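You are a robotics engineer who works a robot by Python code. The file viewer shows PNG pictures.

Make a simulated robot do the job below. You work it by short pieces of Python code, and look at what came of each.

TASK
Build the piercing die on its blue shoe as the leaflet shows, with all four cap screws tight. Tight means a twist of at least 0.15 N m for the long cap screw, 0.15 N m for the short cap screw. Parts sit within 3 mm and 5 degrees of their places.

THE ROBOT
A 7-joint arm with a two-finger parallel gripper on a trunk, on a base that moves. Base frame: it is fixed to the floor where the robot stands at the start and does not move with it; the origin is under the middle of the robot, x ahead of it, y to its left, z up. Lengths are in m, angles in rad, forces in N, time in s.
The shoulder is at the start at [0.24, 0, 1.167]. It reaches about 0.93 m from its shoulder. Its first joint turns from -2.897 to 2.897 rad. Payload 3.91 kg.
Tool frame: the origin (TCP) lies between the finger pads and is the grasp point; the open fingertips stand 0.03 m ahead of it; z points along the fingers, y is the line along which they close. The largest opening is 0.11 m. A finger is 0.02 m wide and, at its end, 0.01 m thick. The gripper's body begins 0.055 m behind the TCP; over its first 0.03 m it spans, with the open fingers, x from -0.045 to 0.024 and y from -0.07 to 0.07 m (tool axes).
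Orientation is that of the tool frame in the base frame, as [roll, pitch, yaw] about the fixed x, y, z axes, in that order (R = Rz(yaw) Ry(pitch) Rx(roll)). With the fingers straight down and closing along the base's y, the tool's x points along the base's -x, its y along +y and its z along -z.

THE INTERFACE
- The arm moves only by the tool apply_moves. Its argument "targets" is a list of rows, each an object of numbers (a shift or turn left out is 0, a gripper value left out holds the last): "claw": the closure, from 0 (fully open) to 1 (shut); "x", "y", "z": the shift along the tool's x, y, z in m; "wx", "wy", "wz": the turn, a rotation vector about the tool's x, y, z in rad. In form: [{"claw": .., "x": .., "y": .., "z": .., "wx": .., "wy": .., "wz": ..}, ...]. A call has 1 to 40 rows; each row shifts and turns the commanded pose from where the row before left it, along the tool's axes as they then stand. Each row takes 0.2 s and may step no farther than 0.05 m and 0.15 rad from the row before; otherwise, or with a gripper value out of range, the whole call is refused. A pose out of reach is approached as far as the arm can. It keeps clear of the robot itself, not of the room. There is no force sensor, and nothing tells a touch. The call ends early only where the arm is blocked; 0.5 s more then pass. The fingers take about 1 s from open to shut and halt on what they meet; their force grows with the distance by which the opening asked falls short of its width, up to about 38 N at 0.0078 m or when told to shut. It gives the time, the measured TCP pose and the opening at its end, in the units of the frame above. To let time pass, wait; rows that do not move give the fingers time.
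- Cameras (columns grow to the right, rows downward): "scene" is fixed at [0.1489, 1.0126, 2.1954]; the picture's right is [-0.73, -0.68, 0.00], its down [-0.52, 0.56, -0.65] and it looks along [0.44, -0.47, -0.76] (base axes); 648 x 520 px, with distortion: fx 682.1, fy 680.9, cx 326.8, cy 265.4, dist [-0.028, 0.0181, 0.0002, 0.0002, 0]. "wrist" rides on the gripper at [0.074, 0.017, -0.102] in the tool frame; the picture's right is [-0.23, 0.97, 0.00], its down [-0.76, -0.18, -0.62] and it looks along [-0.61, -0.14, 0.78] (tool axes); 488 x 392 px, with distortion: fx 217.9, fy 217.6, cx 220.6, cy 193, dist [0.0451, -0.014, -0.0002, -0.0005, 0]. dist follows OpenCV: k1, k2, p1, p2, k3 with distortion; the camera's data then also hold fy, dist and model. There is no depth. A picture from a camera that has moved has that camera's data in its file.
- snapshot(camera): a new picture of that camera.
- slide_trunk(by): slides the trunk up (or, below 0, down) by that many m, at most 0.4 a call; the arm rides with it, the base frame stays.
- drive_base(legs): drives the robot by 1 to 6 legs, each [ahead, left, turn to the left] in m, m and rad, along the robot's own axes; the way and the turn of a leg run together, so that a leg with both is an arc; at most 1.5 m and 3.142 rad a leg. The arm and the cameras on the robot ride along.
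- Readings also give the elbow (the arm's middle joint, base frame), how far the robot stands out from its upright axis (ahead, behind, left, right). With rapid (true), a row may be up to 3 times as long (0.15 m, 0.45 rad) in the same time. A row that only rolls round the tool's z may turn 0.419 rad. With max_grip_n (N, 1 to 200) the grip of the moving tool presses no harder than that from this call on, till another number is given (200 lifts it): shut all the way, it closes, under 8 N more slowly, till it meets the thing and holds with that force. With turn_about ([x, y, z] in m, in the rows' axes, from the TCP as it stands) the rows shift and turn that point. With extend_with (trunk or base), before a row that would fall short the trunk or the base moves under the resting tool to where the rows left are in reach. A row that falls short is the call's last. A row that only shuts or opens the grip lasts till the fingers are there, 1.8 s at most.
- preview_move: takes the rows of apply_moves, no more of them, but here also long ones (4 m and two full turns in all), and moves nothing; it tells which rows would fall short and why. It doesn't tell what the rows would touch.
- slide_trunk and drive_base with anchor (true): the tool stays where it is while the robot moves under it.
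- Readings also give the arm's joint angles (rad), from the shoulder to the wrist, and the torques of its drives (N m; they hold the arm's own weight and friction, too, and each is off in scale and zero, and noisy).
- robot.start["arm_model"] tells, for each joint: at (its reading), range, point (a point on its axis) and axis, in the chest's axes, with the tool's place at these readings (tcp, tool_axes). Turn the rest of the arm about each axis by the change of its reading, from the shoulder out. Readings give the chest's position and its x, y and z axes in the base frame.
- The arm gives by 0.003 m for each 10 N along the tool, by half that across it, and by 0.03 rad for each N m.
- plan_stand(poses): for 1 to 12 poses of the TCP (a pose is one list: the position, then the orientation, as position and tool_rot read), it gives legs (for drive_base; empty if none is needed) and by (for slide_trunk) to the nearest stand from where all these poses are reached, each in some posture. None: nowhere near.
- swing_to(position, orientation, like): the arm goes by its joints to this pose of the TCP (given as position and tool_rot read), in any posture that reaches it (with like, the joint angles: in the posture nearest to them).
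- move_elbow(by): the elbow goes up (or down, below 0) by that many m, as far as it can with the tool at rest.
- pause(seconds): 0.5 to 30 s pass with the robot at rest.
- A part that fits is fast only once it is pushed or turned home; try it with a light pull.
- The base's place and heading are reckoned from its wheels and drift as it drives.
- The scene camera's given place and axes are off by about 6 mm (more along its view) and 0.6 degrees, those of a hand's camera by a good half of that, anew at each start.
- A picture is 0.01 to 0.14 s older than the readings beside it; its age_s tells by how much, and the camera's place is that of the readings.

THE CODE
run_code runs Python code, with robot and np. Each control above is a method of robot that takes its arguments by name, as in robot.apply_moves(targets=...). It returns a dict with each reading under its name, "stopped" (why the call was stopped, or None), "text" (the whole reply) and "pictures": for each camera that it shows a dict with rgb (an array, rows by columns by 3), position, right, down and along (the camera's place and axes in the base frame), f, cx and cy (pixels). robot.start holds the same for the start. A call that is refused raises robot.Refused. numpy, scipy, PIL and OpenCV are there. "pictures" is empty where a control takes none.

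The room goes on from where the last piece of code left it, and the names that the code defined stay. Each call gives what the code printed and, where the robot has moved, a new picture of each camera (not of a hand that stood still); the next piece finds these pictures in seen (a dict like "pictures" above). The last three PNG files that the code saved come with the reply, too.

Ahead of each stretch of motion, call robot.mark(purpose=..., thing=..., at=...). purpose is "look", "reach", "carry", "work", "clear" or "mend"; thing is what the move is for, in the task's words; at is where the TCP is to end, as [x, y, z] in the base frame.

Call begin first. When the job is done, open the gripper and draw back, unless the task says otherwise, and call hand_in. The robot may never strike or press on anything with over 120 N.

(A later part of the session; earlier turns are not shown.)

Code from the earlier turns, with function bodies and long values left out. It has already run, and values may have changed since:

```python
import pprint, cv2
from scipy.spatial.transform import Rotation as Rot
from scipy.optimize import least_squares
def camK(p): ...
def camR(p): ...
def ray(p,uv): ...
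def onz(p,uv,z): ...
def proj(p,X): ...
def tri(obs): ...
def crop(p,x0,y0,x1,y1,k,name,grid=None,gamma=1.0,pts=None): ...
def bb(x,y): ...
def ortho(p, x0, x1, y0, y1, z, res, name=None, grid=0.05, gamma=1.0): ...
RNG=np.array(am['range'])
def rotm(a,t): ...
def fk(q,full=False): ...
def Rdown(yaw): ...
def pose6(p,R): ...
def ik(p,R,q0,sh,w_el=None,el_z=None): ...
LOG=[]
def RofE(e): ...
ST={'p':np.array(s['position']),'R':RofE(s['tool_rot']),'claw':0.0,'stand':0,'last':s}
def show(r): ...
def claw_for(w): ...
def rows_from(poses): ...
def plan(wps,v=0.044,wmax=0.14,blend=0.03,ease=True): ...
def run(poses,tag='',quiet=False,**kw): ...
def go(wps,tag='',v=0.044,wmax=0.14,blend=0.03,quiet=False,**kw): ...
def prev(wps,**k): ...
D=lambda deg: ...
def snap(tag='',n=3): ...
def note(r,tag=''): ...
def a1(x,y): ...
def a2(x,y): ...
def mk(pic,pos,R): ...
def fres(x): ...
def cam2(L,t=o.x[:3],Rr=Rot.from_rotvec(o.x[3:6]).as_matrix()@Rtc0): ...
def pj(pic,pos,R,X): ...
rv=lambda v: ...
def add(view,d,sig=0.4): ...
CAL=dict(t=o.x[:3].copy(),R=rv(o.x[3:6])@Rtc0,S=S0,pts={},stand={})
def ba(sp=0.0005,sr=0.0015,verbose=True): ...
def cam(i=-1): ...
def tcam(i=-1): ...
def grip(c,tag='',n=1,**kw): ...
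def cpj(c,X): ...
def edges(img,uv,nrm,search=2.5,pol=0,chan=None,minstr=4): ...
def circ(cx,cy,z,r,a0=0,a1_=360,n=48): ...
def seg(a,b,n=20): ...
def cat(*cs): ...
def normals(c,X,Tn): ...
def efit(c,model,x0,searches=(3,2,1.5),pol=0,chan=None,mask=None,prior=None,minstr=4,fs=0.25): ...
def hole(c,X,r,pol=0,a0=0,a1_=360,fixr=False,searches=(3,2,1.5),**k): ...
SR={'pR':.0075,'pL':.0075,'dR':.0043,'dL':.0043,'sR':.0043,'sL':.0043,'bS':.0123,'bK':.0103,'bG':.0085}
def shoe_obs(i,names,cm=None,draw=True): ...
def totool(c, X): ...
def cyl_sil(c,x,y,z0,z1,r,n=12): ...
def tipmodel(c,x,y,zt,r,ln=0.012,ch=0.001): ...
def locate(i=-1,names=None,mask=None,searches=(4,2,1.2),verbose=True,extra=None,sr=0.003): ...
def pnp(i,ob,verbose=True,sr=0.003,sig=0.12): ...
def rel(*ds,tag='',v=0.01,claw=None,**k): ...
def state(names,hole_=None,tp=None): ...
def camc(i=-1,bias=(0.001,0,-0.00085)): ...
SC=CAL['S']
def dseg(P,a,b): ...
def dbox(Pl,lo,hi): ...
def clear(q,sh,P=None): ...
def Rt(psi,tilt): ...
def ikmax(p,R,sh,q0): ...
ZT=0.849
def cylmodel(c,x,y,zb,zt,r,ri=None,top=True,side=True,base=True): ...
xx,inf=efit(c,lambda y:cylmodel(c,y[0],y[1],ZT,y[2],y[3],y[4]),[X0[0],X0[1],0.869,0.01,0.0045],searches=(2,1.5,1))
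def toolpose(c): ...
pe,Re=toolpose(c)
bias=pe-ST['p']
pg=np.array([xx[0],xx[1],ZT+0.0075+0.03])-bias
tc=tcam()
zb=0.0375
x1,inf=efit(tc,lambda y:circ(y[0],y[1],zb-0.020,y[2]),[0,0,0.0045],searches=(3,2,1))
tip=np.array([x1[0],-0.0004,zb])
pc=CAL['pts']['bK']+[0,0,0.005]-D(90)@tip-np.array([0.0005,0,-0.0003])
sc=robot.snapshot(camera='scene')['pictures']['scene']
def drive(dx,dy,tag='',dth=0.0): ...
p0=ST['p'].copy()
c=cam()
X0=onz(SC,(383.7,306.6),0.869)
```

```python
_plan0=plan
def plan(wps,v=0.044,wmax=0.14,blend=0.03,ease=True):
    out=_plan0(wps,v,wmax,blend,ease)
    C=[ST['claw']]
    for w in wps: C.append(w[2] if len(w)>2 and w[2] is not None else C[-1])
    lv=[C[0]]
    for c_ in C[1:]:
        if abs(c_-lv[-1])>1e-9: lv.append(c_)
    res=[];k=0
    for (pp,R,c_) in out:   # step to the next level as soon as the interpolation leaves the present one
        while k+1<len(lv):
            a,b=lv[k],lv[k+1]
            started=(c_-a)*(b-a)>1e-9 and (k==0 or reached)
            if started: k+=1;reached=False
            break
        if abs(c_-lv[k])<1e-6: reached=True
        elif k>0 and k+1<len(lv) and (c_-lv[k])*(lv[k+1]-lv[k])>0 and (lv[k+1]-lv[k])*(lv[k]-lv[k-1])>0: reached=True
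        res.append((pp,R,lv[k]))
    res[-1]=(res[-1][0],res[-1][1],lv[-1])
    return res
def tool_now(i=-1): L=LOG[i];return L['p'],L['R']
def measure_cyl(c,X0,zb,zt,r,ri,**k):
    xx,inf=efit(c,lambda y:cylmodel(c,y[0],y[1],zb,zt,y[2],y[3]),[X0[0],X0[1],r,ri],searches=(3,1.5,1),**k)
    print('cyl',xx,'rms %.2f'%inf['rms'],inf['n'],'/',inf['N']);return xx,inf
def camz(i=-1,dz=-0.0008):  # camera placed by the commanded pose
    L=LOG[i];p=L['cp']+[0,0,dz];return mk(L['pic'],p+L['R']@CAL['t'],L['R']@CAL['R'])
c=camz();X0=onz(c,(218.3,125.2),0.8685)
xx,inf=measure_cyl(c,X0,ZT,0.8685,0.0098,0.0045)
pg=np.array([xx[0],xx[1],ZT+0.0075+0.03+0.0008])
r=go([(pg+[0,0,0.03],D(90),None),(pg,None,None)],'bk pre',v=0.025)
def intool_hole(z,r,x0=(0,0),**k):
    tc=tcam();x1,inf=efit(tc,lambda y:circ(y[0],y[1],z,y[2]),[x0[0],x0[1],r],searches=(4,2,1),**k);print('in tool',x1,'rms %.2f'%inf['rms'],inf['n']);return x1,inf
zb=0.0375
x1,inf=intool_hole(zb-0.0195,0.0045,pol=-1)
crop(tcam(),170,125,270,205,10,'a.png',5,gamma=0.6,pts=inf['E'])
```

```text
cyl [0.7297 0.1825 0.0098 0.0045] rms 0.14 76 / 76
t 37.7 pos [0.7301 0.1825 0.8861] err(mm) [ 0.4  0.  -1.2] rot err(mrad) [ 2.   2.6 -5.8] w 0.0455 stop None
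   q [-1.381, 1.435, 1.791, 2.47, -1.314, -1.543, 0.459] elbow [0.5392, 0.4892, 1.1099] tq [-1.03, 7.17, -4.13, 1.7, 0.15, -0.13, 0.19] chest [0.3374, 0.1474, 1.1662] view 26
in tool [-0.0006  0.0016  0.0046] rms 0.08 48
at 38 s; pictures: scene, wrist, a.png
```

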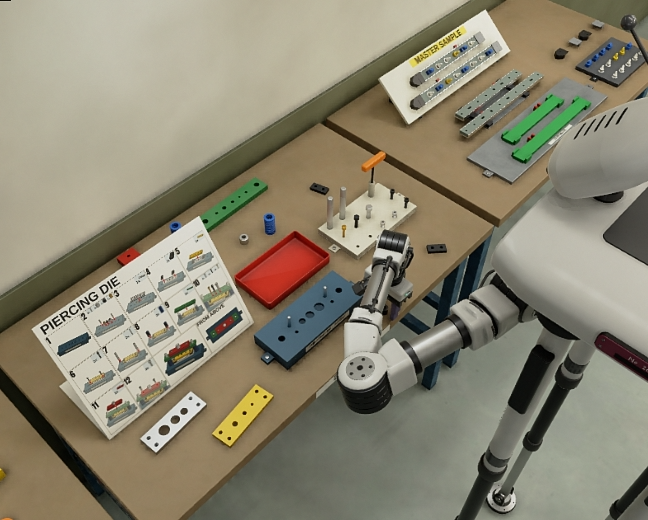

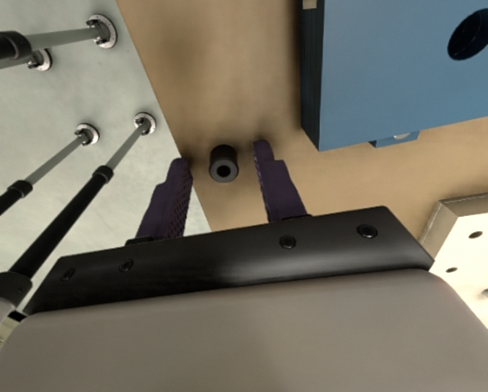

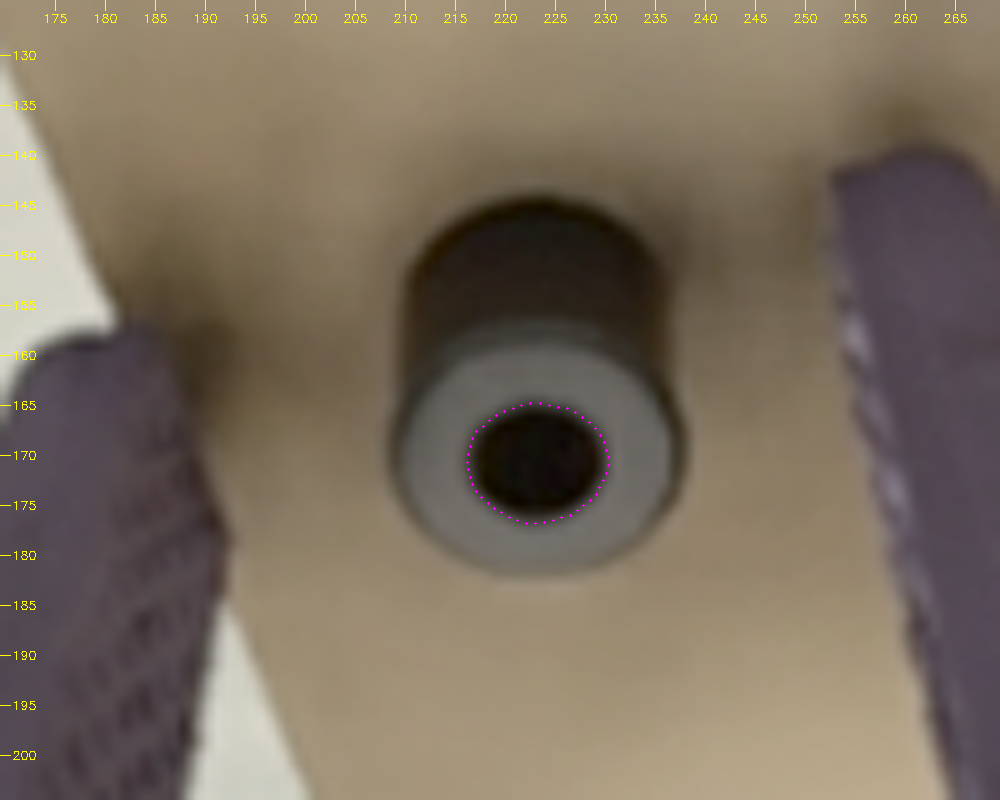

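```python
d=ST['R']@np.array([0,x1[1],0])
r=run([(ST['p']+d,ST['R'],1.0),(ST['p']+d,ST['R'],None)],'bk grip')
if r['gripper_width']<0.015: r=grip(1.0)
print(r['gripper_width'])
def gmask(i=-1,extra=None):
    w=LOG[i]['w']+0.0024;tc=tcam(i);m=np.zeros((392,488),np.uint8)
    cv2.fillPoly(m,[np.array([(0,392),(0,345),(22,312),(52,257),(63,249),(384,203),(391,207),(438,262),(440,272),(488,330),(488,392)],np.int32)],1)
    for sg in (1,-1):
        for (z0,z1,t,hx) in ((0.031,0.0,0.0115,0.0105),(0.012,-0.055,0.019,0.012)):
            P=np.array([(x,sg*(w/2+y),z) for x in (-hx,hx) for y in (-0.0005,t) for z in (z0,z1)])
            cv2.fillConvexPoly(m,cv2.convexHull(cpj(tc,P).round().astype(np.int32)),1)
    if extra is not None:
        for P in extra: cv2.fillConvexPoly(m,cv2.convexHull(np.array(P).round().astype(np.int32)),1)
    m=cv2.dilate(m,np.ones((5,5),np.uint8))
    def f(uv):
        u=np.clip(uv[:,0].round().astype(int),0,487);v=np.clip(uv[:,1].round().astype(int),0,391);return m[v,u]==0
    f.m=m;return f
def cylpts(x,y,z0,z1,r): return np.vstack([circ(x,y,z0,r,n=16)[0],circ(x,y,z1,r,n=16)[0]])
PTS={k:v.copy() for k,v in CAL['pts'].items()};ZS=CAL['z']['shoe']
CS=(PTS['pL']+PTS['pR'])/2;U=(PTS['pL']-PTS['pR']);U/=np.linalg.norm(U);V=np.array([U[1],-U[0],0]);YAWS=np.degrees(np.arctan2(U[1],U[0]))
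def SH(u,v,z=0): return CS+U*u+V*v+np.array([0,0,z])
for n in list(SR)+['c1','c2']: print(n,round((PTS[n]-CS)@U*1e3,2),round((PTS[n]-CS)@V*1e3,2))
print(CS,YAWS)
OCC=[lambda:cylpts(*PTS['dL'][:2],ZS,ZS+0.033,0.0045),lambda:cylpts(*PTS['dR'][:2],ZS,ZS+0.033,0.0045)]
def refine(i,circles,lines=(),held=None,occ=None,p0=None,searches=(5,3,1.5,1.2),sp=0.004,sr=0.003,name=None,box=(100,0,400,230),k=5,verbose=True,lsig=0.6):
    """circles: (X,r,pol[,a0,a1]); lines: (A,B,pol). returns tool pose in the shoe's world"""
    L=LOG[i];P0=(L['cp']+L['p'])/2+L.get('off',ST.get('off',0)) if p0 is None else p0;x=np.zeros(6+len(circles));ct,cR=CAL['t'],CAL['R']
    def camx(x):
        R=rv(x[3:6])@L['R'];p=P0+x[:3];return mk(L['pic'],p+R@ct,R@cR),p,R
    def model(x):
        return cat(*([circ(*c_[0],c_[1]+x[6+j],*(c_[3:5] if len(c_)>3 else (0,360)),n=36) for j,c_ in enumerate(circles)]+[seg(l[0],l[1],60) for l in lines]))
    pol=np.concatenate([np.full(36,c_[2]) for c_ in circles]+[np.full(60,l[2]) for l in lines])
    sig=np.concatenate([np.full(36,0.3) for c_ in circles]+[np.full(60,lsig*2) for l in lines])
    for s_ in searches:
        c,p,R=camx(x);X,Tn=model(x);uv,nr=normals(c,X,Tn)
        ex=[cpj(c,o_()) for o_ in (OCC if occ is None else occ)]+([cpj(tcam(i),h) for h in held] if held is not None else [])
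        ex=[e for e in ex if np.abs(e).max()<3000]
        ok=gmask(i,ex)(uv)&(((X-c['position'])@camR(c))[:,2]>0.03)&(uv[:,0]>3)&(uv[:,0]<484)&(uv[:,1]>3)&(uv[:,1]<388)
        E=uv.copy();good=np.zeros(len(uv),bool)
        for pv in (-1,0,1):
            m=ok&(pol==pv)
            if m.any(): E[m],_,good[m]=edges(c['rgb'],uv[m],nr[m],s_,pv,None,3)
        def f(y):
            cc=camx(y)[0];return np.r_[(((cpj(cc,model(y)[0])-E)*nr).sum(1)/sig)[good],y[:3]/sp,y[3:6]/sr,y[6:]/0.0004]
        so=least_squares(f,x,loss='cauchy',f_scale=1.5,x_scale=1e-3);x=so.x
    c,p,R=camx(x);sd=np.sqrt(np.diag(np.linalg.inv(so.jac.T@so.jac)));res=so.fun[:good.sum()]*sig[good]
    L['pe'],L['Re']=p,R
    if verbose: print('refine: est-cmd',((p-L['cp'])*1e3).round(2),'rot-cmd',(Rot.from_matrix(R@L['cR'].T).as_rotvec()*1e3).round(1),'sd',(sd[:6]*1e3).round(2),'inl',(np.abs(res)<0.5).sum(),'/',ok.sum(),'dr',(x[6:]*1e3).round(2))
    if name: crop(c,*box,k,name,10,gamma=0.65,pts=cpj(c,model(x)[0])[ok])
    return p,R,c
HW=0.0548;HL=0.1358
SHL=[(SH(-HL,-HW),SH(HL,-HW),0),(SH(-HL,HW),SH(HL,HW),0),(SH(HL,-HW),SH(HL,HW),0),(SH(-HL,-HW),SH(-HL,HW),0)]
SC_=lambda ns:[(PTS[n],SR[n],1) for n in ns]
x1,inf=intool_hole(zb-0.0195,0.0045,pol=-1,mask=gmask())
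assert inf['n']>25
robot.mark(purpose='carry',thing='black die button',at=[0.840,0.331,0.917])
tip=np.array([x1[0],x1[1],zb])
pc=PTS['bK']+[0,0,0.005]-D(90)@tip-np.array([0.0005,0,-0.0008])
p0=ST['p'].copy()
r=go([(p0+[0,0,0.08],None,None),(pc+[0,0,0.04],None,None),(pc,None,None)],'bk hover2',v=0.04)
x1,inf=intool_hole(zb-0.0195,0.0045,pol=-1,mask=gmask());tip=np.array([x1[0],x1[1],zb])
p,R,c=refine(-1,SC_(['bG','sL','pL']),SHL,held=[cylpts(tip[0],tip[1],zb-0.02,zb,0.01)],name='a.png')
print('tip-hole',(p+R@tip-PTS['bK'])*1e3)
```

```text
t 38.8 pos [0.7325 0.181  0.8856] err(mm) [ 1.2 -1.5 -1.7] rot err(mrad) [ 2.   2.6 -3.8] w 0.0183 stop None
   q [-1.375, 1.435, 1.787, 2.461, -1.318, -1.543, 0.464] elbow [0.5424, 0.4886, 1.1089] tq [-0.06, 7.14, -4.5, 1.94, 0.17, -0.12, 0.23] chest [0.3374, 0.1474, 1.1661] view 27
0.0183
pR -98.27 -0.0
pL 98.27 -0.0
dR -61.05 12.09
dL 61.23 11.99
sR -61.09 -12.04
sL 61.19 -12.06
bS -28.07 -0.05
bK 3.98 -0.11
bG 30.02 -0.06
c1 -134.85 -54.81
c2 -134.97 54.94
[0.8401 0.327  0.8836] 90.43048711482079
in tool [-0.0014 -0.0003  0.0046] rms 0.13 44
t 41.1 pos [0.8405 0.3307 0.9253] err(mm) [ 0.7 -1.7 -1.6] rot err(mrad) [ 2.   2.6 -3.8] w 0.0183 stop None
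   q [-1.443, 1.466, 1.611, 2.012, -1.459, -1.581, 0.998] elbow [0.5224, 0.5002, 1.1295] tq [-0.32, 9.46, -5.47, 0.57, 0.02, -0.12, 0.18] chest [0.3372, 0.1482, 1.1694] view 28
in tool [-0.0014 -0.0003  0.0047] rms 0.13 47
refine: est-cmd [ 1.97 -0.97 -1.63] rot-cmd [ 1.4 -1.7 -5. ] sd [0.26 0.13 0.22 2.8  5.7  1.38] inl 123 / 137 dr [0.02 0.08 0.27]
tip-hole [ 1.5402 -0.9153  4.169 ]
at 41 s; pictures: scene, wrist, a.png
```

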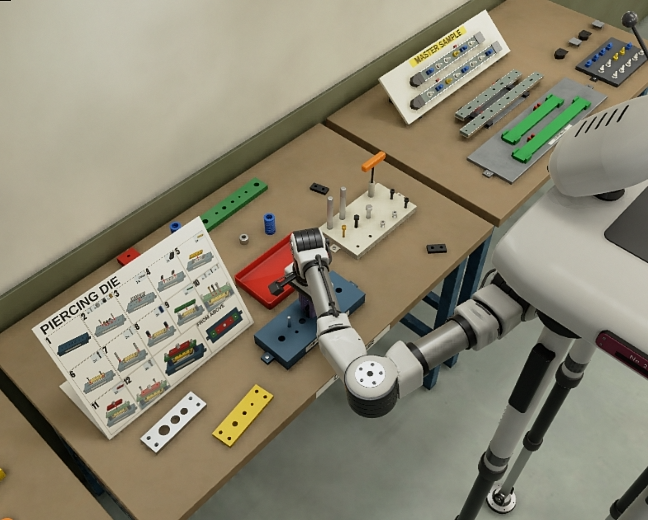

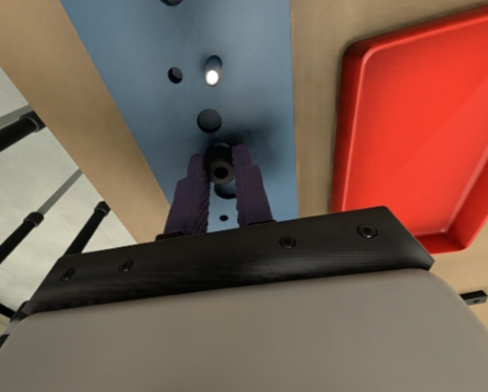

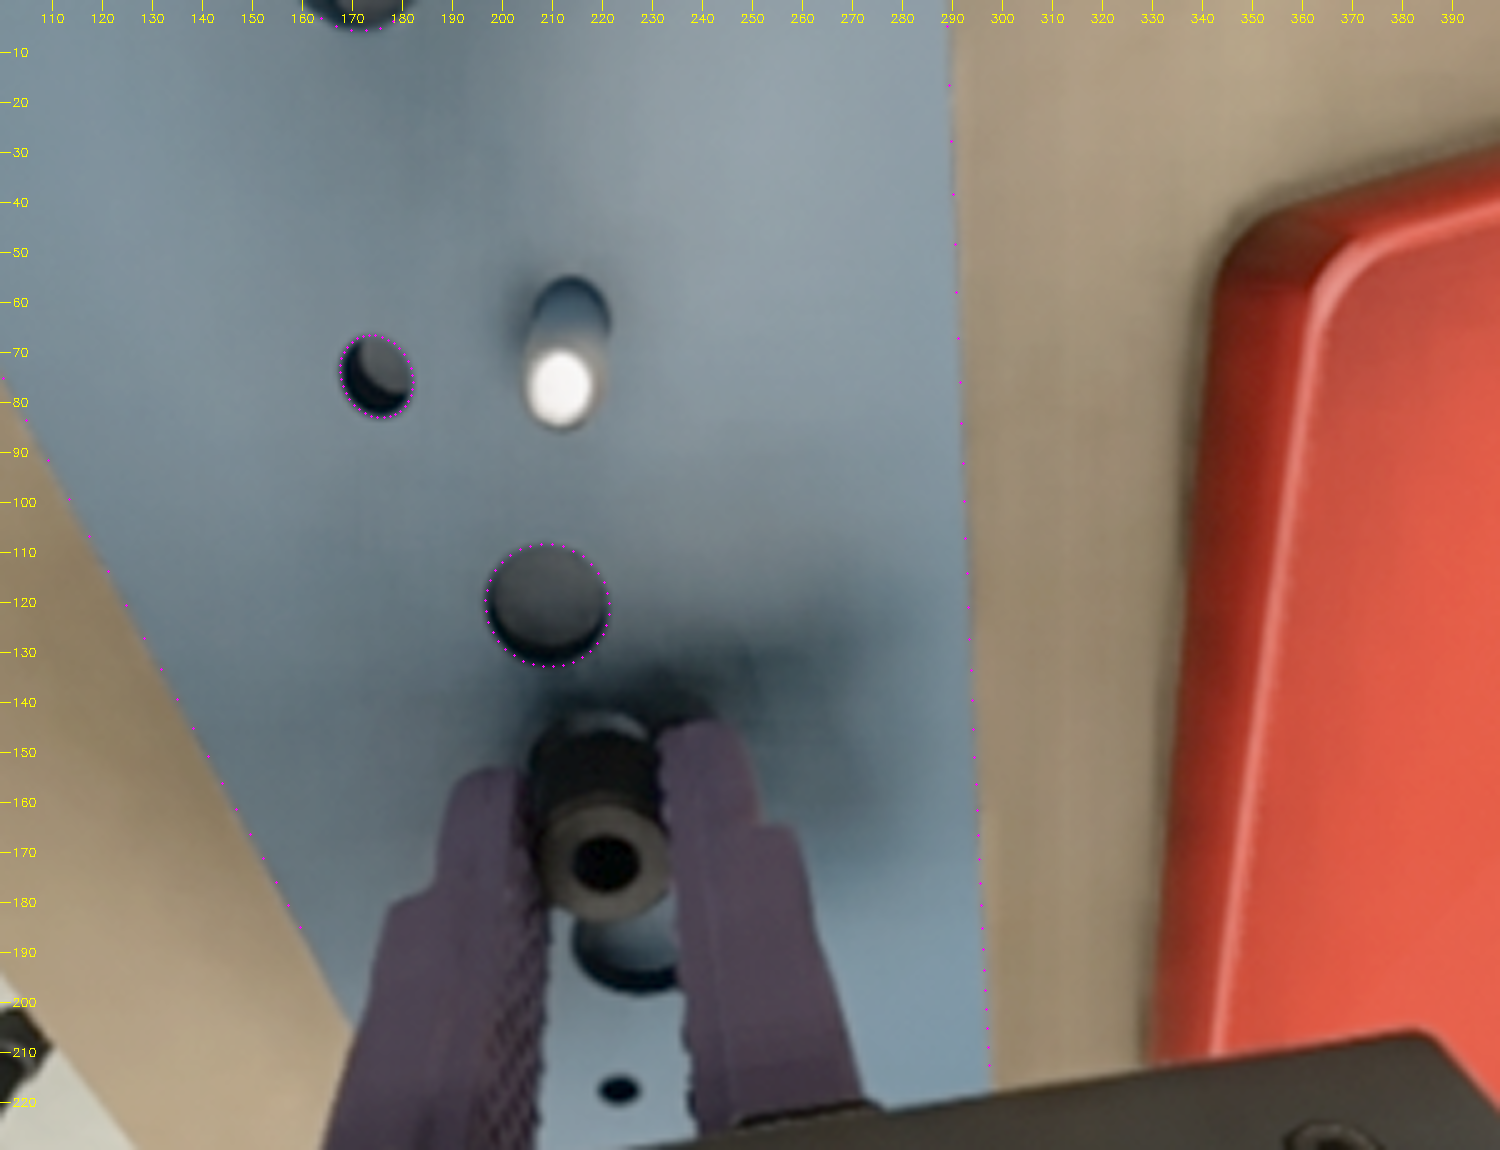

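```python
robot.mark(purpose='work',thing='black die button',at=[0.840,0.331,0.917])
HL=0.135;SHL=[(SH(-HL,-HW),SH(HL,-HW),0),(SH(-HL,HW),SH(HL,HW),0),(SH(HL,-HW),SH(HL,HW),0),(SH(-HL,-HW),SH(-HL,HW),0)]
def down(dx,dy,z1,z2,tag,n=2):
    p0=ST['p'].copy();ps=[(p0+np.array([dx,dy,-z1])*1e-3,ST['R'],None)]
    for k in range(1,n+1): ps.append((p0+np.array([dx,dy,-z1-(z2-z1)*k/n])*1e-3,ST['R'],None))
    return run(ps,tag)
r=down(-1.5,0.9,2,10,'bk in')
x1,inf=intool_hole(zb-0.0195,0.0045,pol=-1,mask=gmask())
p,R,c=refine(-1,SC_(['bG','sL']),SHL,held=[cylpts(tip[0],tip[1],zb-0.02,zb,0.01)],name='a.png',box=(150,50,300,220),k=7)
print('tip-hole',(p+R@tip-PTS['bK'])*1e3)
```

```text
t 42.2 pos [0.839  0.3302 0.9175] err(mm) [ 0.7 -3.1  0.6] rot err(mrad) [ 0.   0.6 -5.8] w 0.0183 stop None
   q [-1.45, 1.454, 1.625, 2.014, -1.443, -1.573, 1.002] elbow [0.5149, 0.4942, 1.1271] tq [-2.62, 9.35, -5.19, -0.03, 0.46, -0.47, 0.23] chest [0.3373, 0.148, 1.1694] view 29
in tool [-0.0014 -0.0003  0.0047] rms 0.11 48
refine: est-cmd [ 1.67 -1.74  1.05] rot-cmd [-0.8 -3.3 -6.5] sd [0.19 0.11 0.21 2.85 4.97 1.47] inl 107 / 129 dr [0.01 0.08]
tip-hole [-0.2038 -0.8763 -3.1477]
at 42 s; pictures: scene, wrist, a.png
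```

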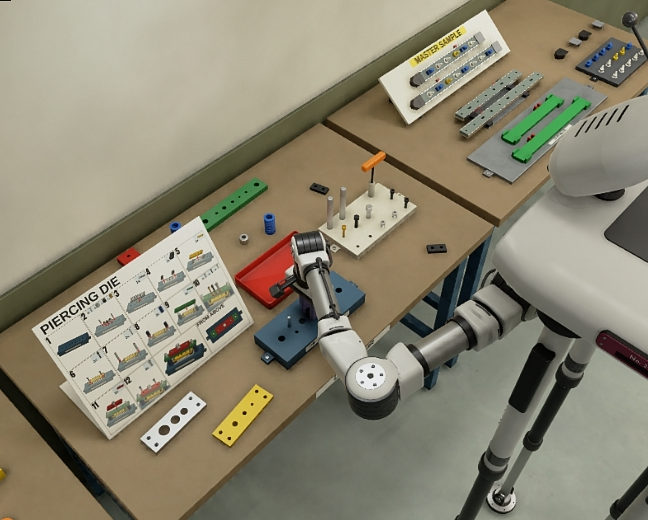

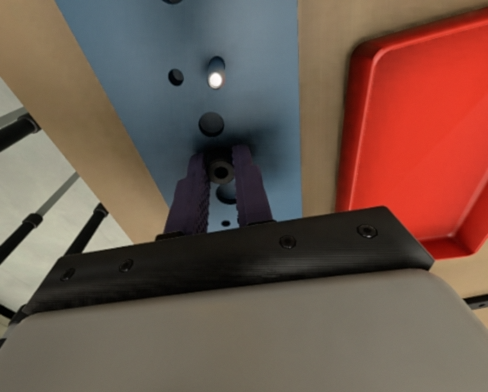

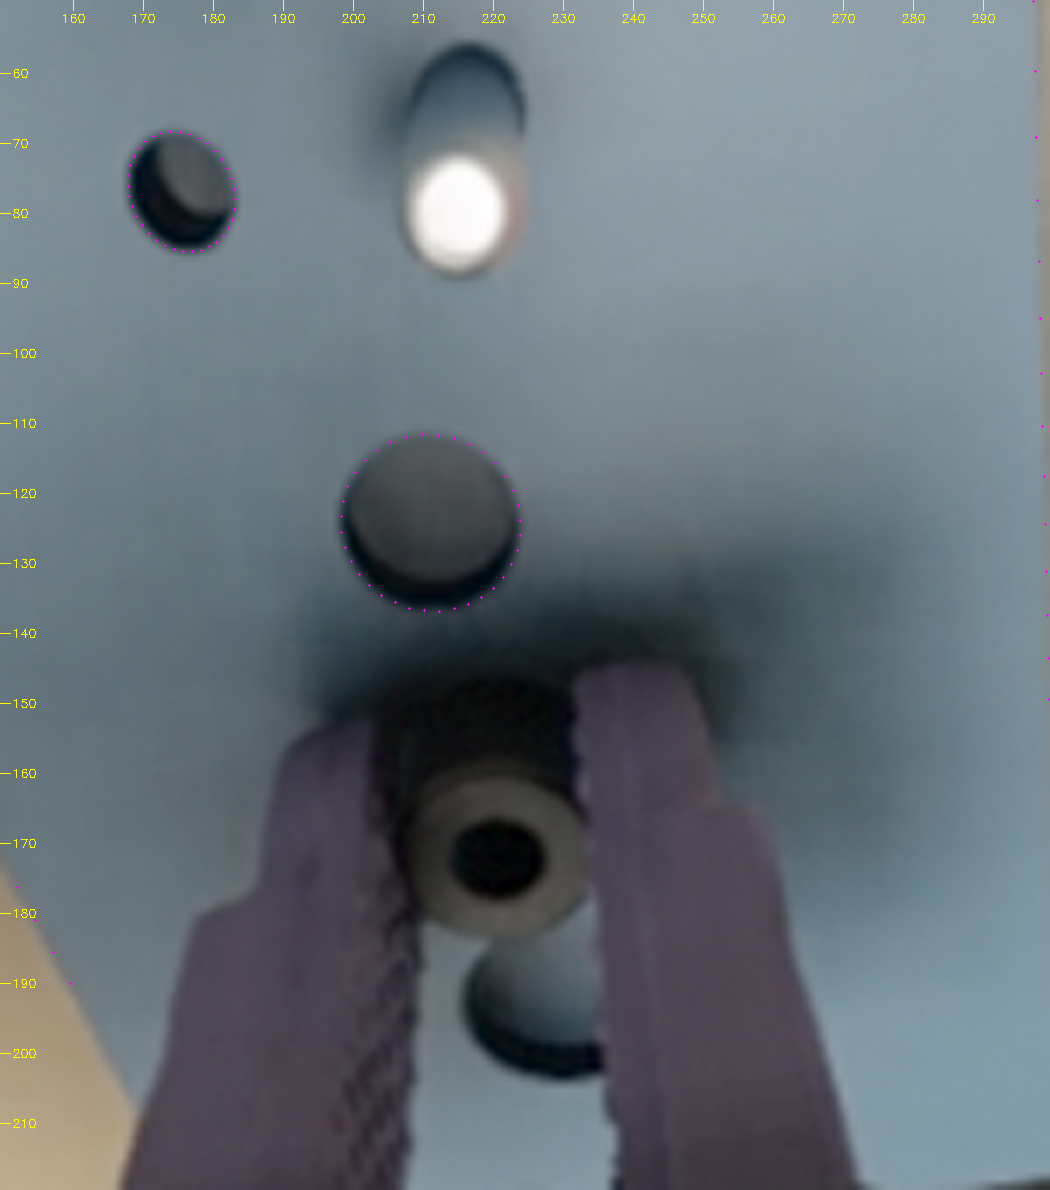

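```python
def pocket_depth(c,n,r):
    X=PTS[n];a=np.degrees(np.arctan2(c['position'][1]-X[1],c['position'][0]-X[0]))+180
    best=None
    for d0 in (0.003,0.005):
        x,inf=efit(c,lambda y:circ(X[0],X[1],X[2]-y[0],r,a-45,a+45,20),[d0],searches=(1.5,1,1),pol=-1)
        print(n,'depth',x,inf['n'],round(inf['rms'],2))
pocket_depth(c,'bG',0.0086)
p5,R5,c5=refine(5,SC_(SR),SHL,occ=[]);pocket_depth(c5,'bG',0.0086);pocket_depth(c5,'bK',0.0106)
p20,R20,c20=refine(20,SC_(['pR','sR','bS']),SHL)
p25,R25,c25=refine(25,SC_(['pR']),SHL+[(SH(-HL,-HW,-0.0347),SH(HL,-HW,-0.0347),0)][:0],name='a.png',box=(180,0,488,200),k=4)
p26,R26,c26=refine(26,SC_(['pR']),SHL,name='b.png',box=(180,0,488,200),k=4)
h25=hole(c25,onz(c25,(218.3,125.2),0.869),0.0045,pol=1)[0];h26=hole(c26,onz(c26,(223.2,170.7),0.869),0.0045,pol=1)[0]
print(h25,h26,tri([(c25,cpj(c25,h25)[0]),(c26,cpj(c26,h26)[0])]))
for cc in (c25,c26):
    for zt in (0.869,0.871):
        X0=onz(cc,cpj(cc,h25 if cc is c25 else h26)[0],zt)
        x,inf=efit(cc,lambda y:cylmodel(cc,y[0],y[1],y[2],zt,y[3],y[4],top=False),[X0[0],X0[1],0.85,0.0098,0.0045],searches=(2,1));print(zt,x,inf['rms'],inf['n'])
```

```text
bG depth [0.003] 0 9
bG depth [0.0081] 20 0.11
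refine: est-cmd [ 0.08 -0.83 -1.15] rot-cmd [-4.1  1.2 -4.9] sd [0.24 0.09 0.16 0.94 2.33 0.35] inl 439 / 449 dr [-0.06 -0.13 -0.06 -0.1  -0.04 -0.08 -0.03 -0.09 -0.06]
bG depth [0.0037] 1 0.0
bG depth [0.0076] 20 0.09
bK depth [0.003] 0 9
bK depth [0.0078] 20 0.19
refine: est-cmd [ 1.56 -0.32 -1.24] rot-cmd [ 2.1 -0.  -9.9] sd [0.16 0.22 0.43 2.5  2.55 1.28] inl 172 / 177 dr [-0.15 -0.03 -0.05]
code37:17: RuntimeWarning: invalid value encountered in cast
  u=np.clip(uv[:,0].round().astype(int),0,487);v=np.clip(uv[:,1].round().astype(int),0,391);return m[v,u]==0
refine: est-cmd [ 2.48 -0.97 -3.17] rot-cmd [ 1.7  0.3 -1.6] sd [0.27 0.33 0.57 2.91 2.71 2.26] inl 113 / 122 dr [-0.05]
refine: est-cmd [ 0.79 -0.71 -2.61] rot-cmd [ 1.4  2.4 -5.5] sd [0.29 0.31 0.41 2.8  2.65 2.52] inl 65 / 73 dr [-0.03]
[0.7326 0.1826 0.869 ] [0.7324 0.1827 0.869 ] (array([0.7324, 0.1824, 0.8686]), [array([-0.1146,  0.0118]), array([ 0.1585, -0.0158])])
0.869 [0.7325 0.1826 0.8503 0.0098 0.0045] 0.12543765834509898 58
0.871 [0.7328 0.1833 0.8525 0.0096 0.0044] 0.12542116645991175 58
0.869 [0.7324 0.1827 0.8498 0.0097 0.0046] 0.16135110291063903 58
0.871 [0.7326 0.1839 0.8521 0.0095 0.0045] 0.1628355262845407 58
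at 42 s; pictures: a.png, b.png
```

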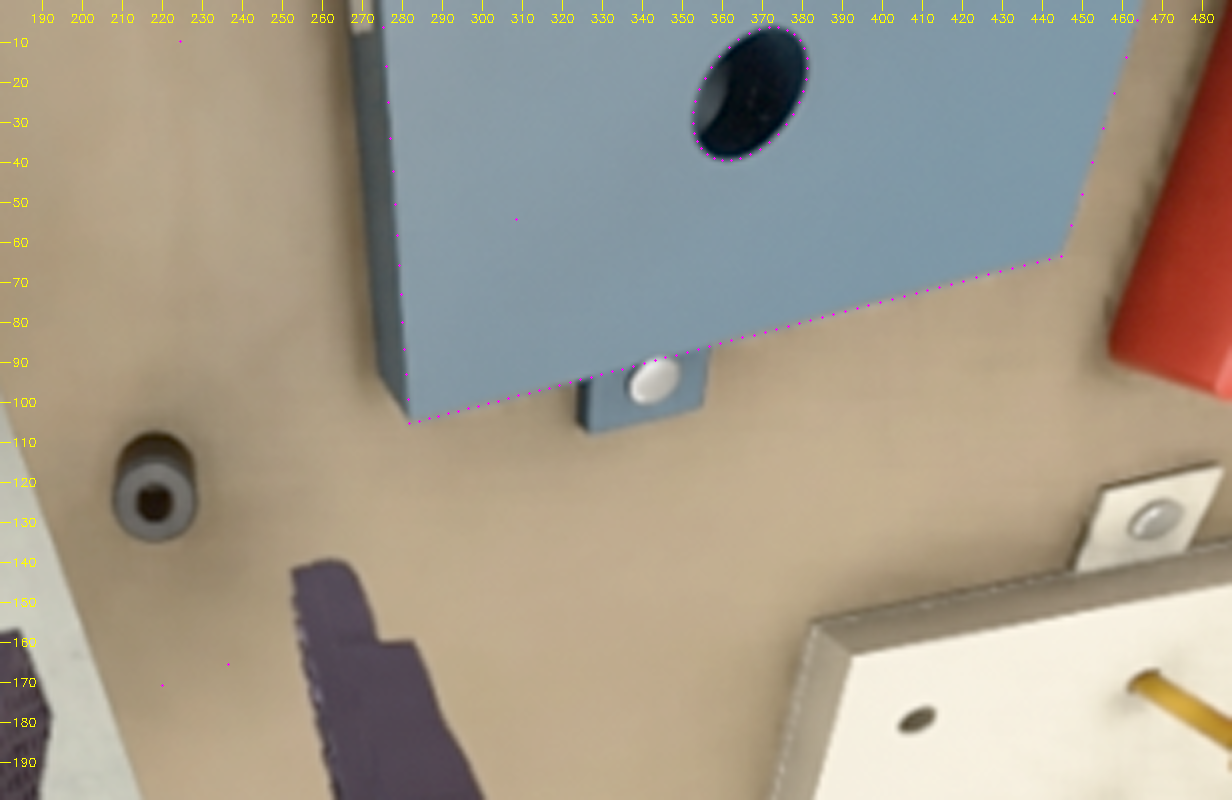

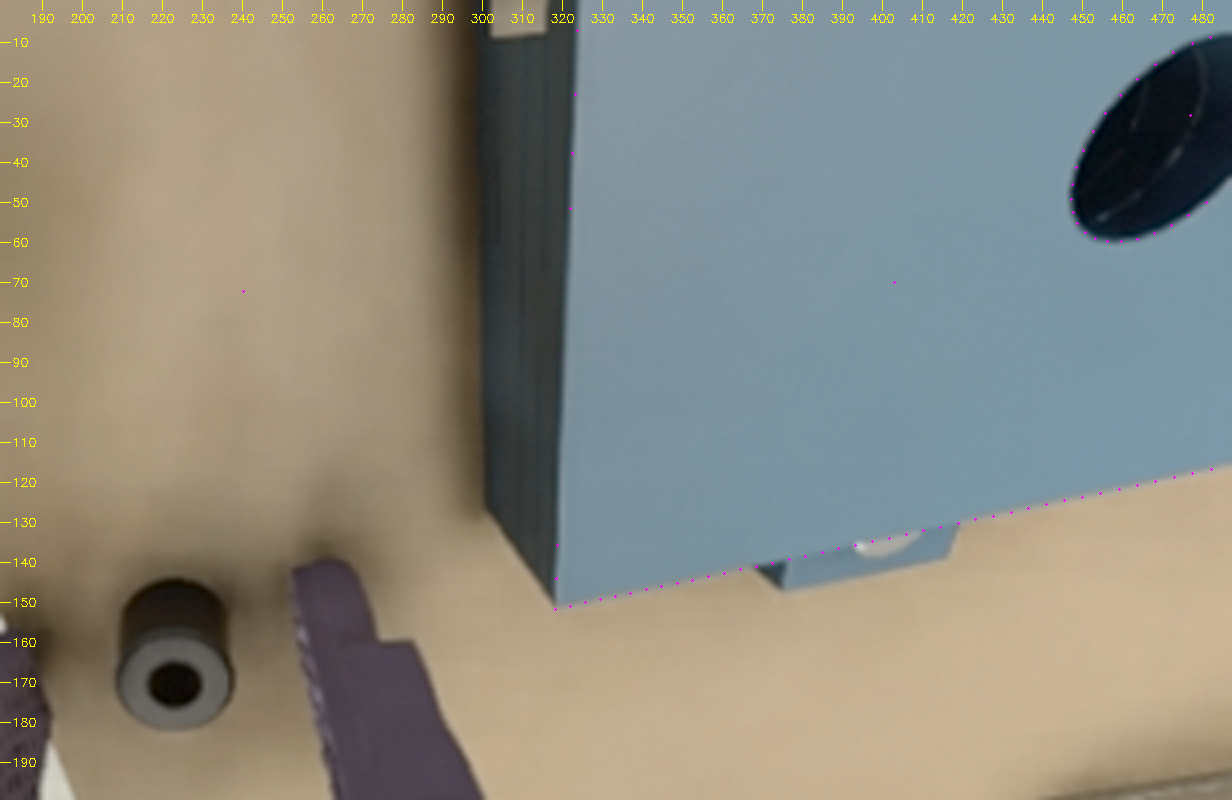

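```python
zb=0.0357
r=down(0.1,-1.2,0,0.8,'bk in2',n=1)
x1,inf=intool_hole(zb-0.0197,0.0045,pol=-1,mask=gmask());tip=np.array([x1[0],x1[1],zb])
p,R,c=refine(-1,SC_(['bG','sL']),SHL,held=[cylpts(tip[0],tip[1],zb-0.02,zb,0.01)],name='a.png',box=(150,50,300,220),k=7)
print('tip-hole',(p+R@tip-PTS['bK'])*1e3)
```

```text
t 43.3 pos [0.8399 0.3305 0.9155] err(mm) [ 1.5 -1.6 -0.6] rot err(mrad) [ 2.   2.6 -3.8] w 0.0183 stop None
   q [-1.449, 1.452, 1.628, 2.012, -1.438, -1.571, 1.0] elbow [0.5182, 0.4972, 1.1275] tq [-0.99, 9.3, -5.54, 0.54, 0.27, -0.11, 0.24] chest [0.3371, 0.1482, 1.1694] view 30
in tool [-0.0001 -0.      0.0046] rms 0.11 48
refine: est-cmd [ 1.68 -0.6  -0.32] rot-cmd [ 1.5 -0.9 -5.5] sd [0.17 0.1  0.21 2.74 4.47 1.54] inl 106 / 128 dr [0.03 0.07]
tip-hole [ 0.1097  0.4311 -3.5213]
at 43 s; pictures: scene, wrist, a.png
```

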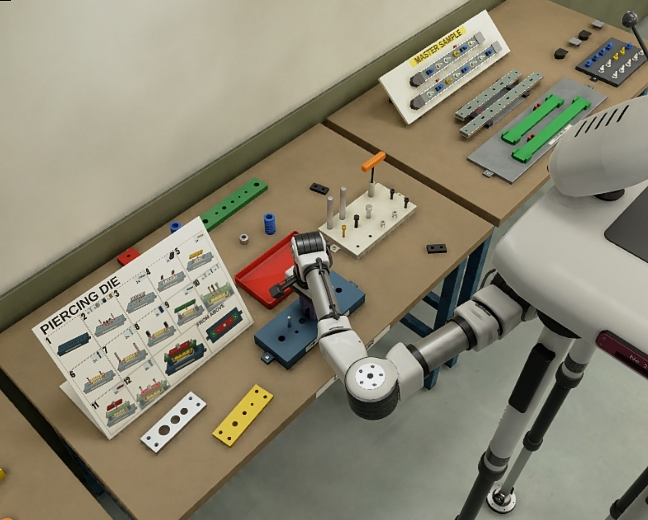

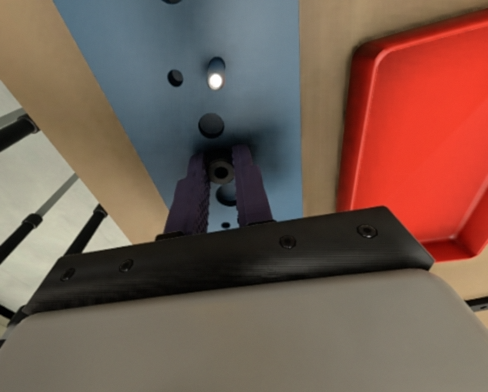

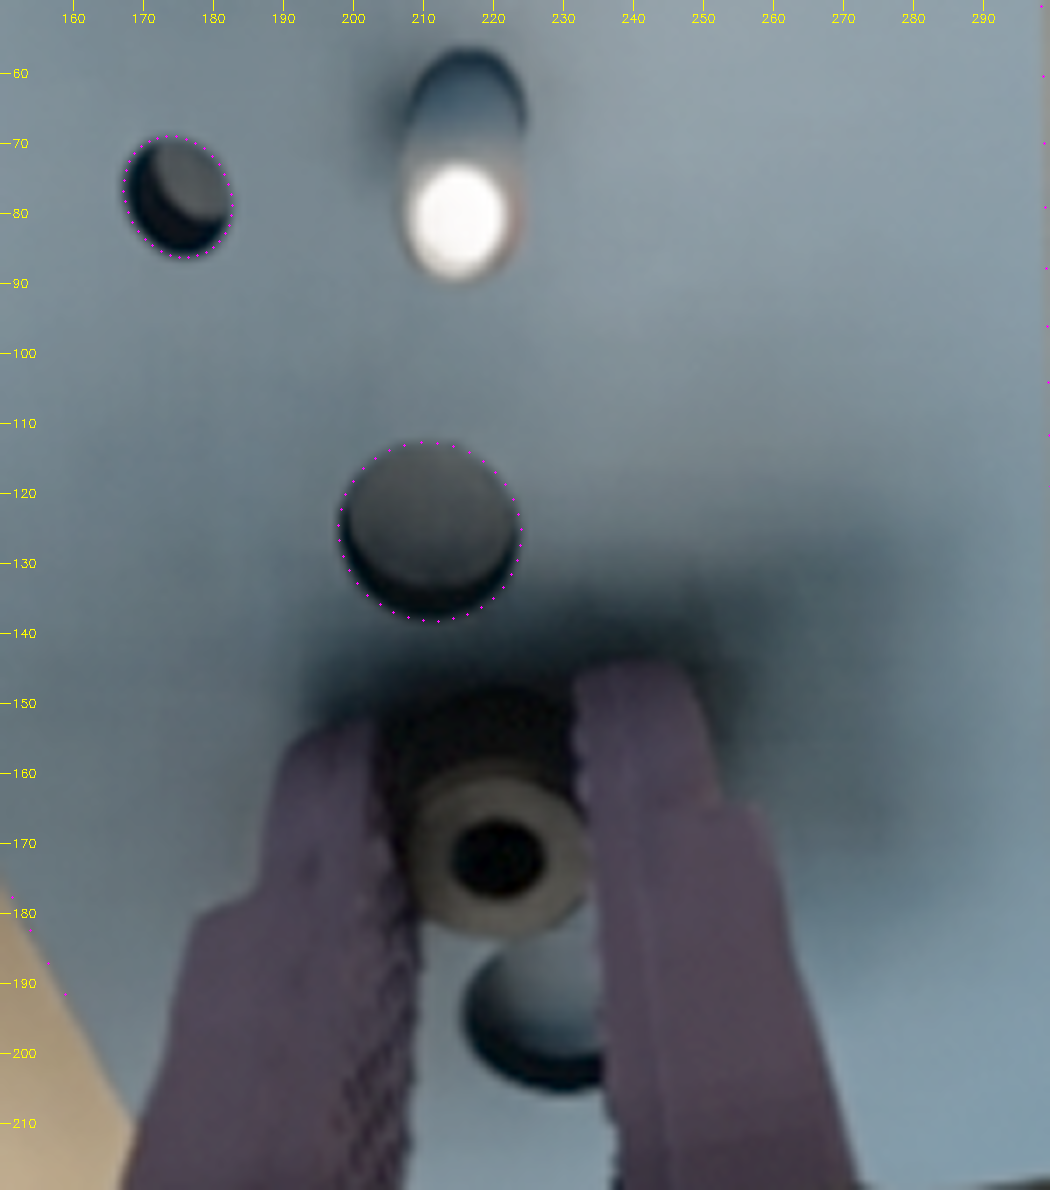

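```python
r=down(-0.1,-0.4,0.3,0.6,'bk in3',n=1)
robot.mark(purpose='clear',thing='black die button',at=[0.840,0.331,0.96])
r=grip(claw_for(0.036),'bk rel',n=2)
p,R,c=refine(-1,SC_(['bG','sL']),SHL,held=[cylpts(0,0,0.016,0.04,0.011)])
def check_button(c,n,ri,name='a.png',box=(170,110,280,210)):
    X=PTS[n];x,inf=efit(c,lambda y:circ(X[0]+y[0],X[1],ZS+y[1],y[2]),[0,0.012,ri],searches=(4,2,1),pol=1,mask=gmask())
    print(n,'dx, height, r',(x*1e3).round(2),inf['n']);crop(c,*box,9,name,5,gamma=0.6,pts=np.vstack([inf['E'],cpj(c,circ(*X,SR[n]+0.0002)[0])]))
check_button(c,'bK',0.0046)
```

```text
t 43.8 pos [0.84   0.3304 0.9155] err(mm) [ 1.7 -1.3  0. ] rot err(mrad) [ 2.   2.6 -3.8] w 0.0183 stop None
   q [-1.447, 1.452, 1.63, 2.012, -1.436, -1.573, 0.998] elbow [0.5206, 0.4966, 1.1241] tq [0.94, 9.37, -5.23, 0.8, -0.01, 0.13, 0.25] chest [0.3368, 0.1483, 1.1695] view 31
t 45.0 pos [0.8404 0.3298 0.9144] err(mm) [ 2.1 -1.9 -1.1] rot err(mrad) [ 2.   0.6 -3.8] w 0.0361 stop None
   q [-1.447, 1.452, 1.628, 2.012, -1.436, -1.571, 0.997] elbow [0.5196, 0.4961, 1.1258] tq [0.62, 8.51, -5.08, 0.32, 0.22, 0.04, 0.2] chest [0.337, 0.1482, 1.1694] view 32
refine: est-cmd [ 2.33 -1.18 -0.18] rot-cmd [ 1.1 -4.3 -4.9] sd [0.21 0.11 0.21 2.95 5.98 1.63] inl 97 / 117 dr [0.06 0.09]
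bK dx, height, r [ 0.06 12.98  4.59] 48
at 45 s; pictures: scene, wrist, a.png
```

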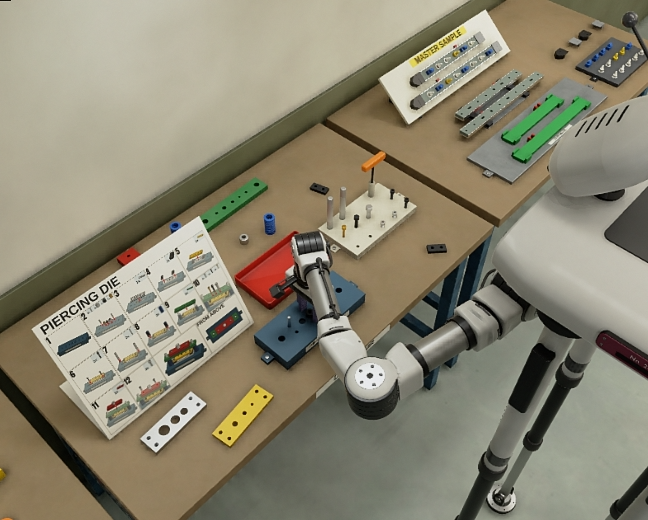

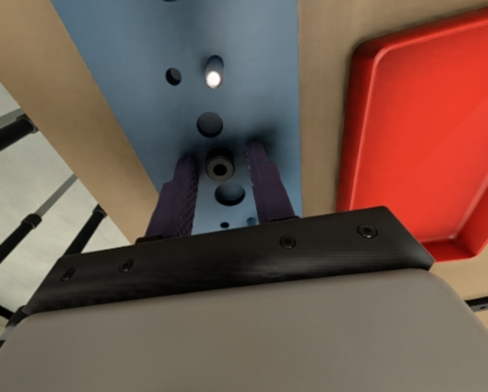

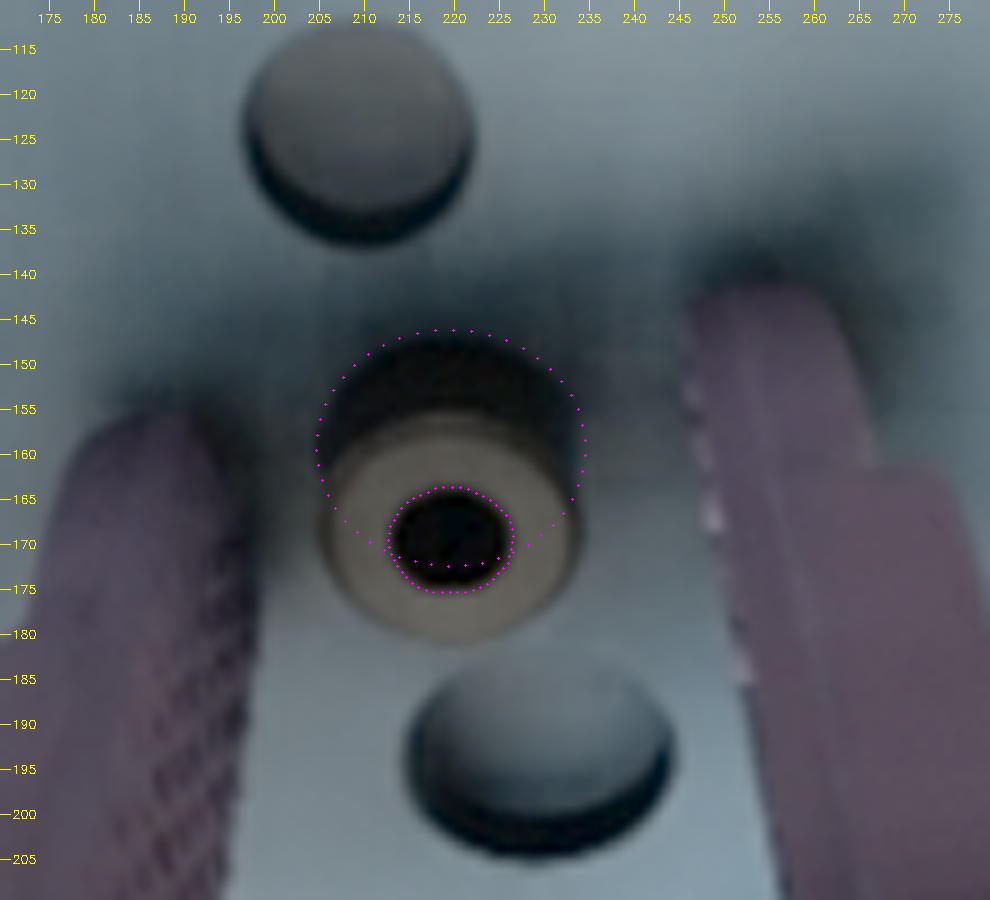

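```python
def shoulder():
    r=ST['last'];c=np.array(r['chest position']);return c+np.array(r['chest axes'])[0]*0.1
def simulate(poses,q=None,sh=None):
    q=np.array(ST['last']['joint angles']) if q is None else q.copy();sh=shoulder() if sh is None else np.array(sh);ch=sh-[0.1,0,0];cl=[];worst=0
    for (p,R,_) in poses:
        for it in range(12):
            T,pts,ax=fk(q,True);e=np.r_[p-ch-T[:3,3],Rot.from_matrix(R@T[:3,:3].T).as_rotvec()]
            J=np.vstack([np.cross(ax,T[:3,3]-pts).T,ax.T]);dq=J.T@np.linalg.solve(J@J.T+1e-5*np.eye(6),e*0.5)
            lim=((q+dq<RNG[:,0])|(q+dq>RNG[:,1]))
            if lim.any():
                J[:,lim]=0;dq=J.T@np.linalg.solve(J@J.T+1e-5*np.eye(6),e*0.5)
            q=np.clip(q+dq,RNG[:,0],RNG[:,1])
        worst=max(worst,np.linalg.norm(e[:3]));cl.append(clear(q,sh))
    print('sim q',q.round(2),'elbow',(fk(q,True)[1][3]+ch).round(3),'min clear',np.min(cl,axis=0).round(3),'err',round(worst,4));return q
def nowclear(): print('clear now',clear(np.array(ST['last']['joint angles']),shoulder()).round(3))
robot.mark(purpose='reach',thing='silver die button',at=[1.156,0.26,0.89])
p0=ST['p'].copy()
wps=[(p0+[0,0,0.06],None,None),((1.046,0.26,0.965),D(90),claw_for(0.048))]
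q=simulate(plan(wps));print(clear(q,shoulder()+[0.11,0,0]))
r=go(wps,'sv way')
r=drive(0.11,0,'sv hover');nowclear()
c=camz();crop(c,170,70,290,190,9,'a.png',5,gamma=0.8,pts=cpj(c,[(1.156,0.26,0.869)]))
```

```text
sim q [-0.82  1.54  1.52  1.28 -1.52 -1.61  1.11] elbow [0.708 0.387 1.159] min clear [0.327 0.287 0.138 0.119 0.096 0.042] err 0.0
[0.2316 0.1922 0.0972 0.1261 0.129  0.0789]
t 47.1 pos [1.0463 0.2559 0.9625] err(mm) [ 0.3 -4.1 -2.5] rot err(mrad) [ 2.   2.6 -3.8] w 0.0481 stop None
   q [-0.826, 1.532, 1.527, 1.283, -1.52, -1.606, 1.112] elbow [0.7082, 0.3856, 1.1602] tq [-0.98, 13.29, -5.69, 0.18, 0.31, -0.09, 0.21] chest [0.3371, 0.1483, 1.1693] view 33
t 48.8 pos [1.1572 0.2581 0.9631] err(mm) [ 0.8 -1.1 -1.9] rot err(mrad) [ 2.  -0.6 -1.5] w 0.0481 stop None
   q [-0.827, 1.532, 1.527, 1.285, -1.52, -1.604, 1.11] elbow [0.8203, 0.3848, 1.1582] tq [-0.41, 13.67, -5.26, -0.2, 0.14, -0.14, 0.21] chest [0.4476, 0.147, 1.17] view 34
   base [0.3063, 0.1482, -0.011] dyaw 0.0006999680791275747
clear now [0.232 0.192 0.096 0.125 0.129 0.079]
at 49 s; pictures: scene, wrist, a.png
```

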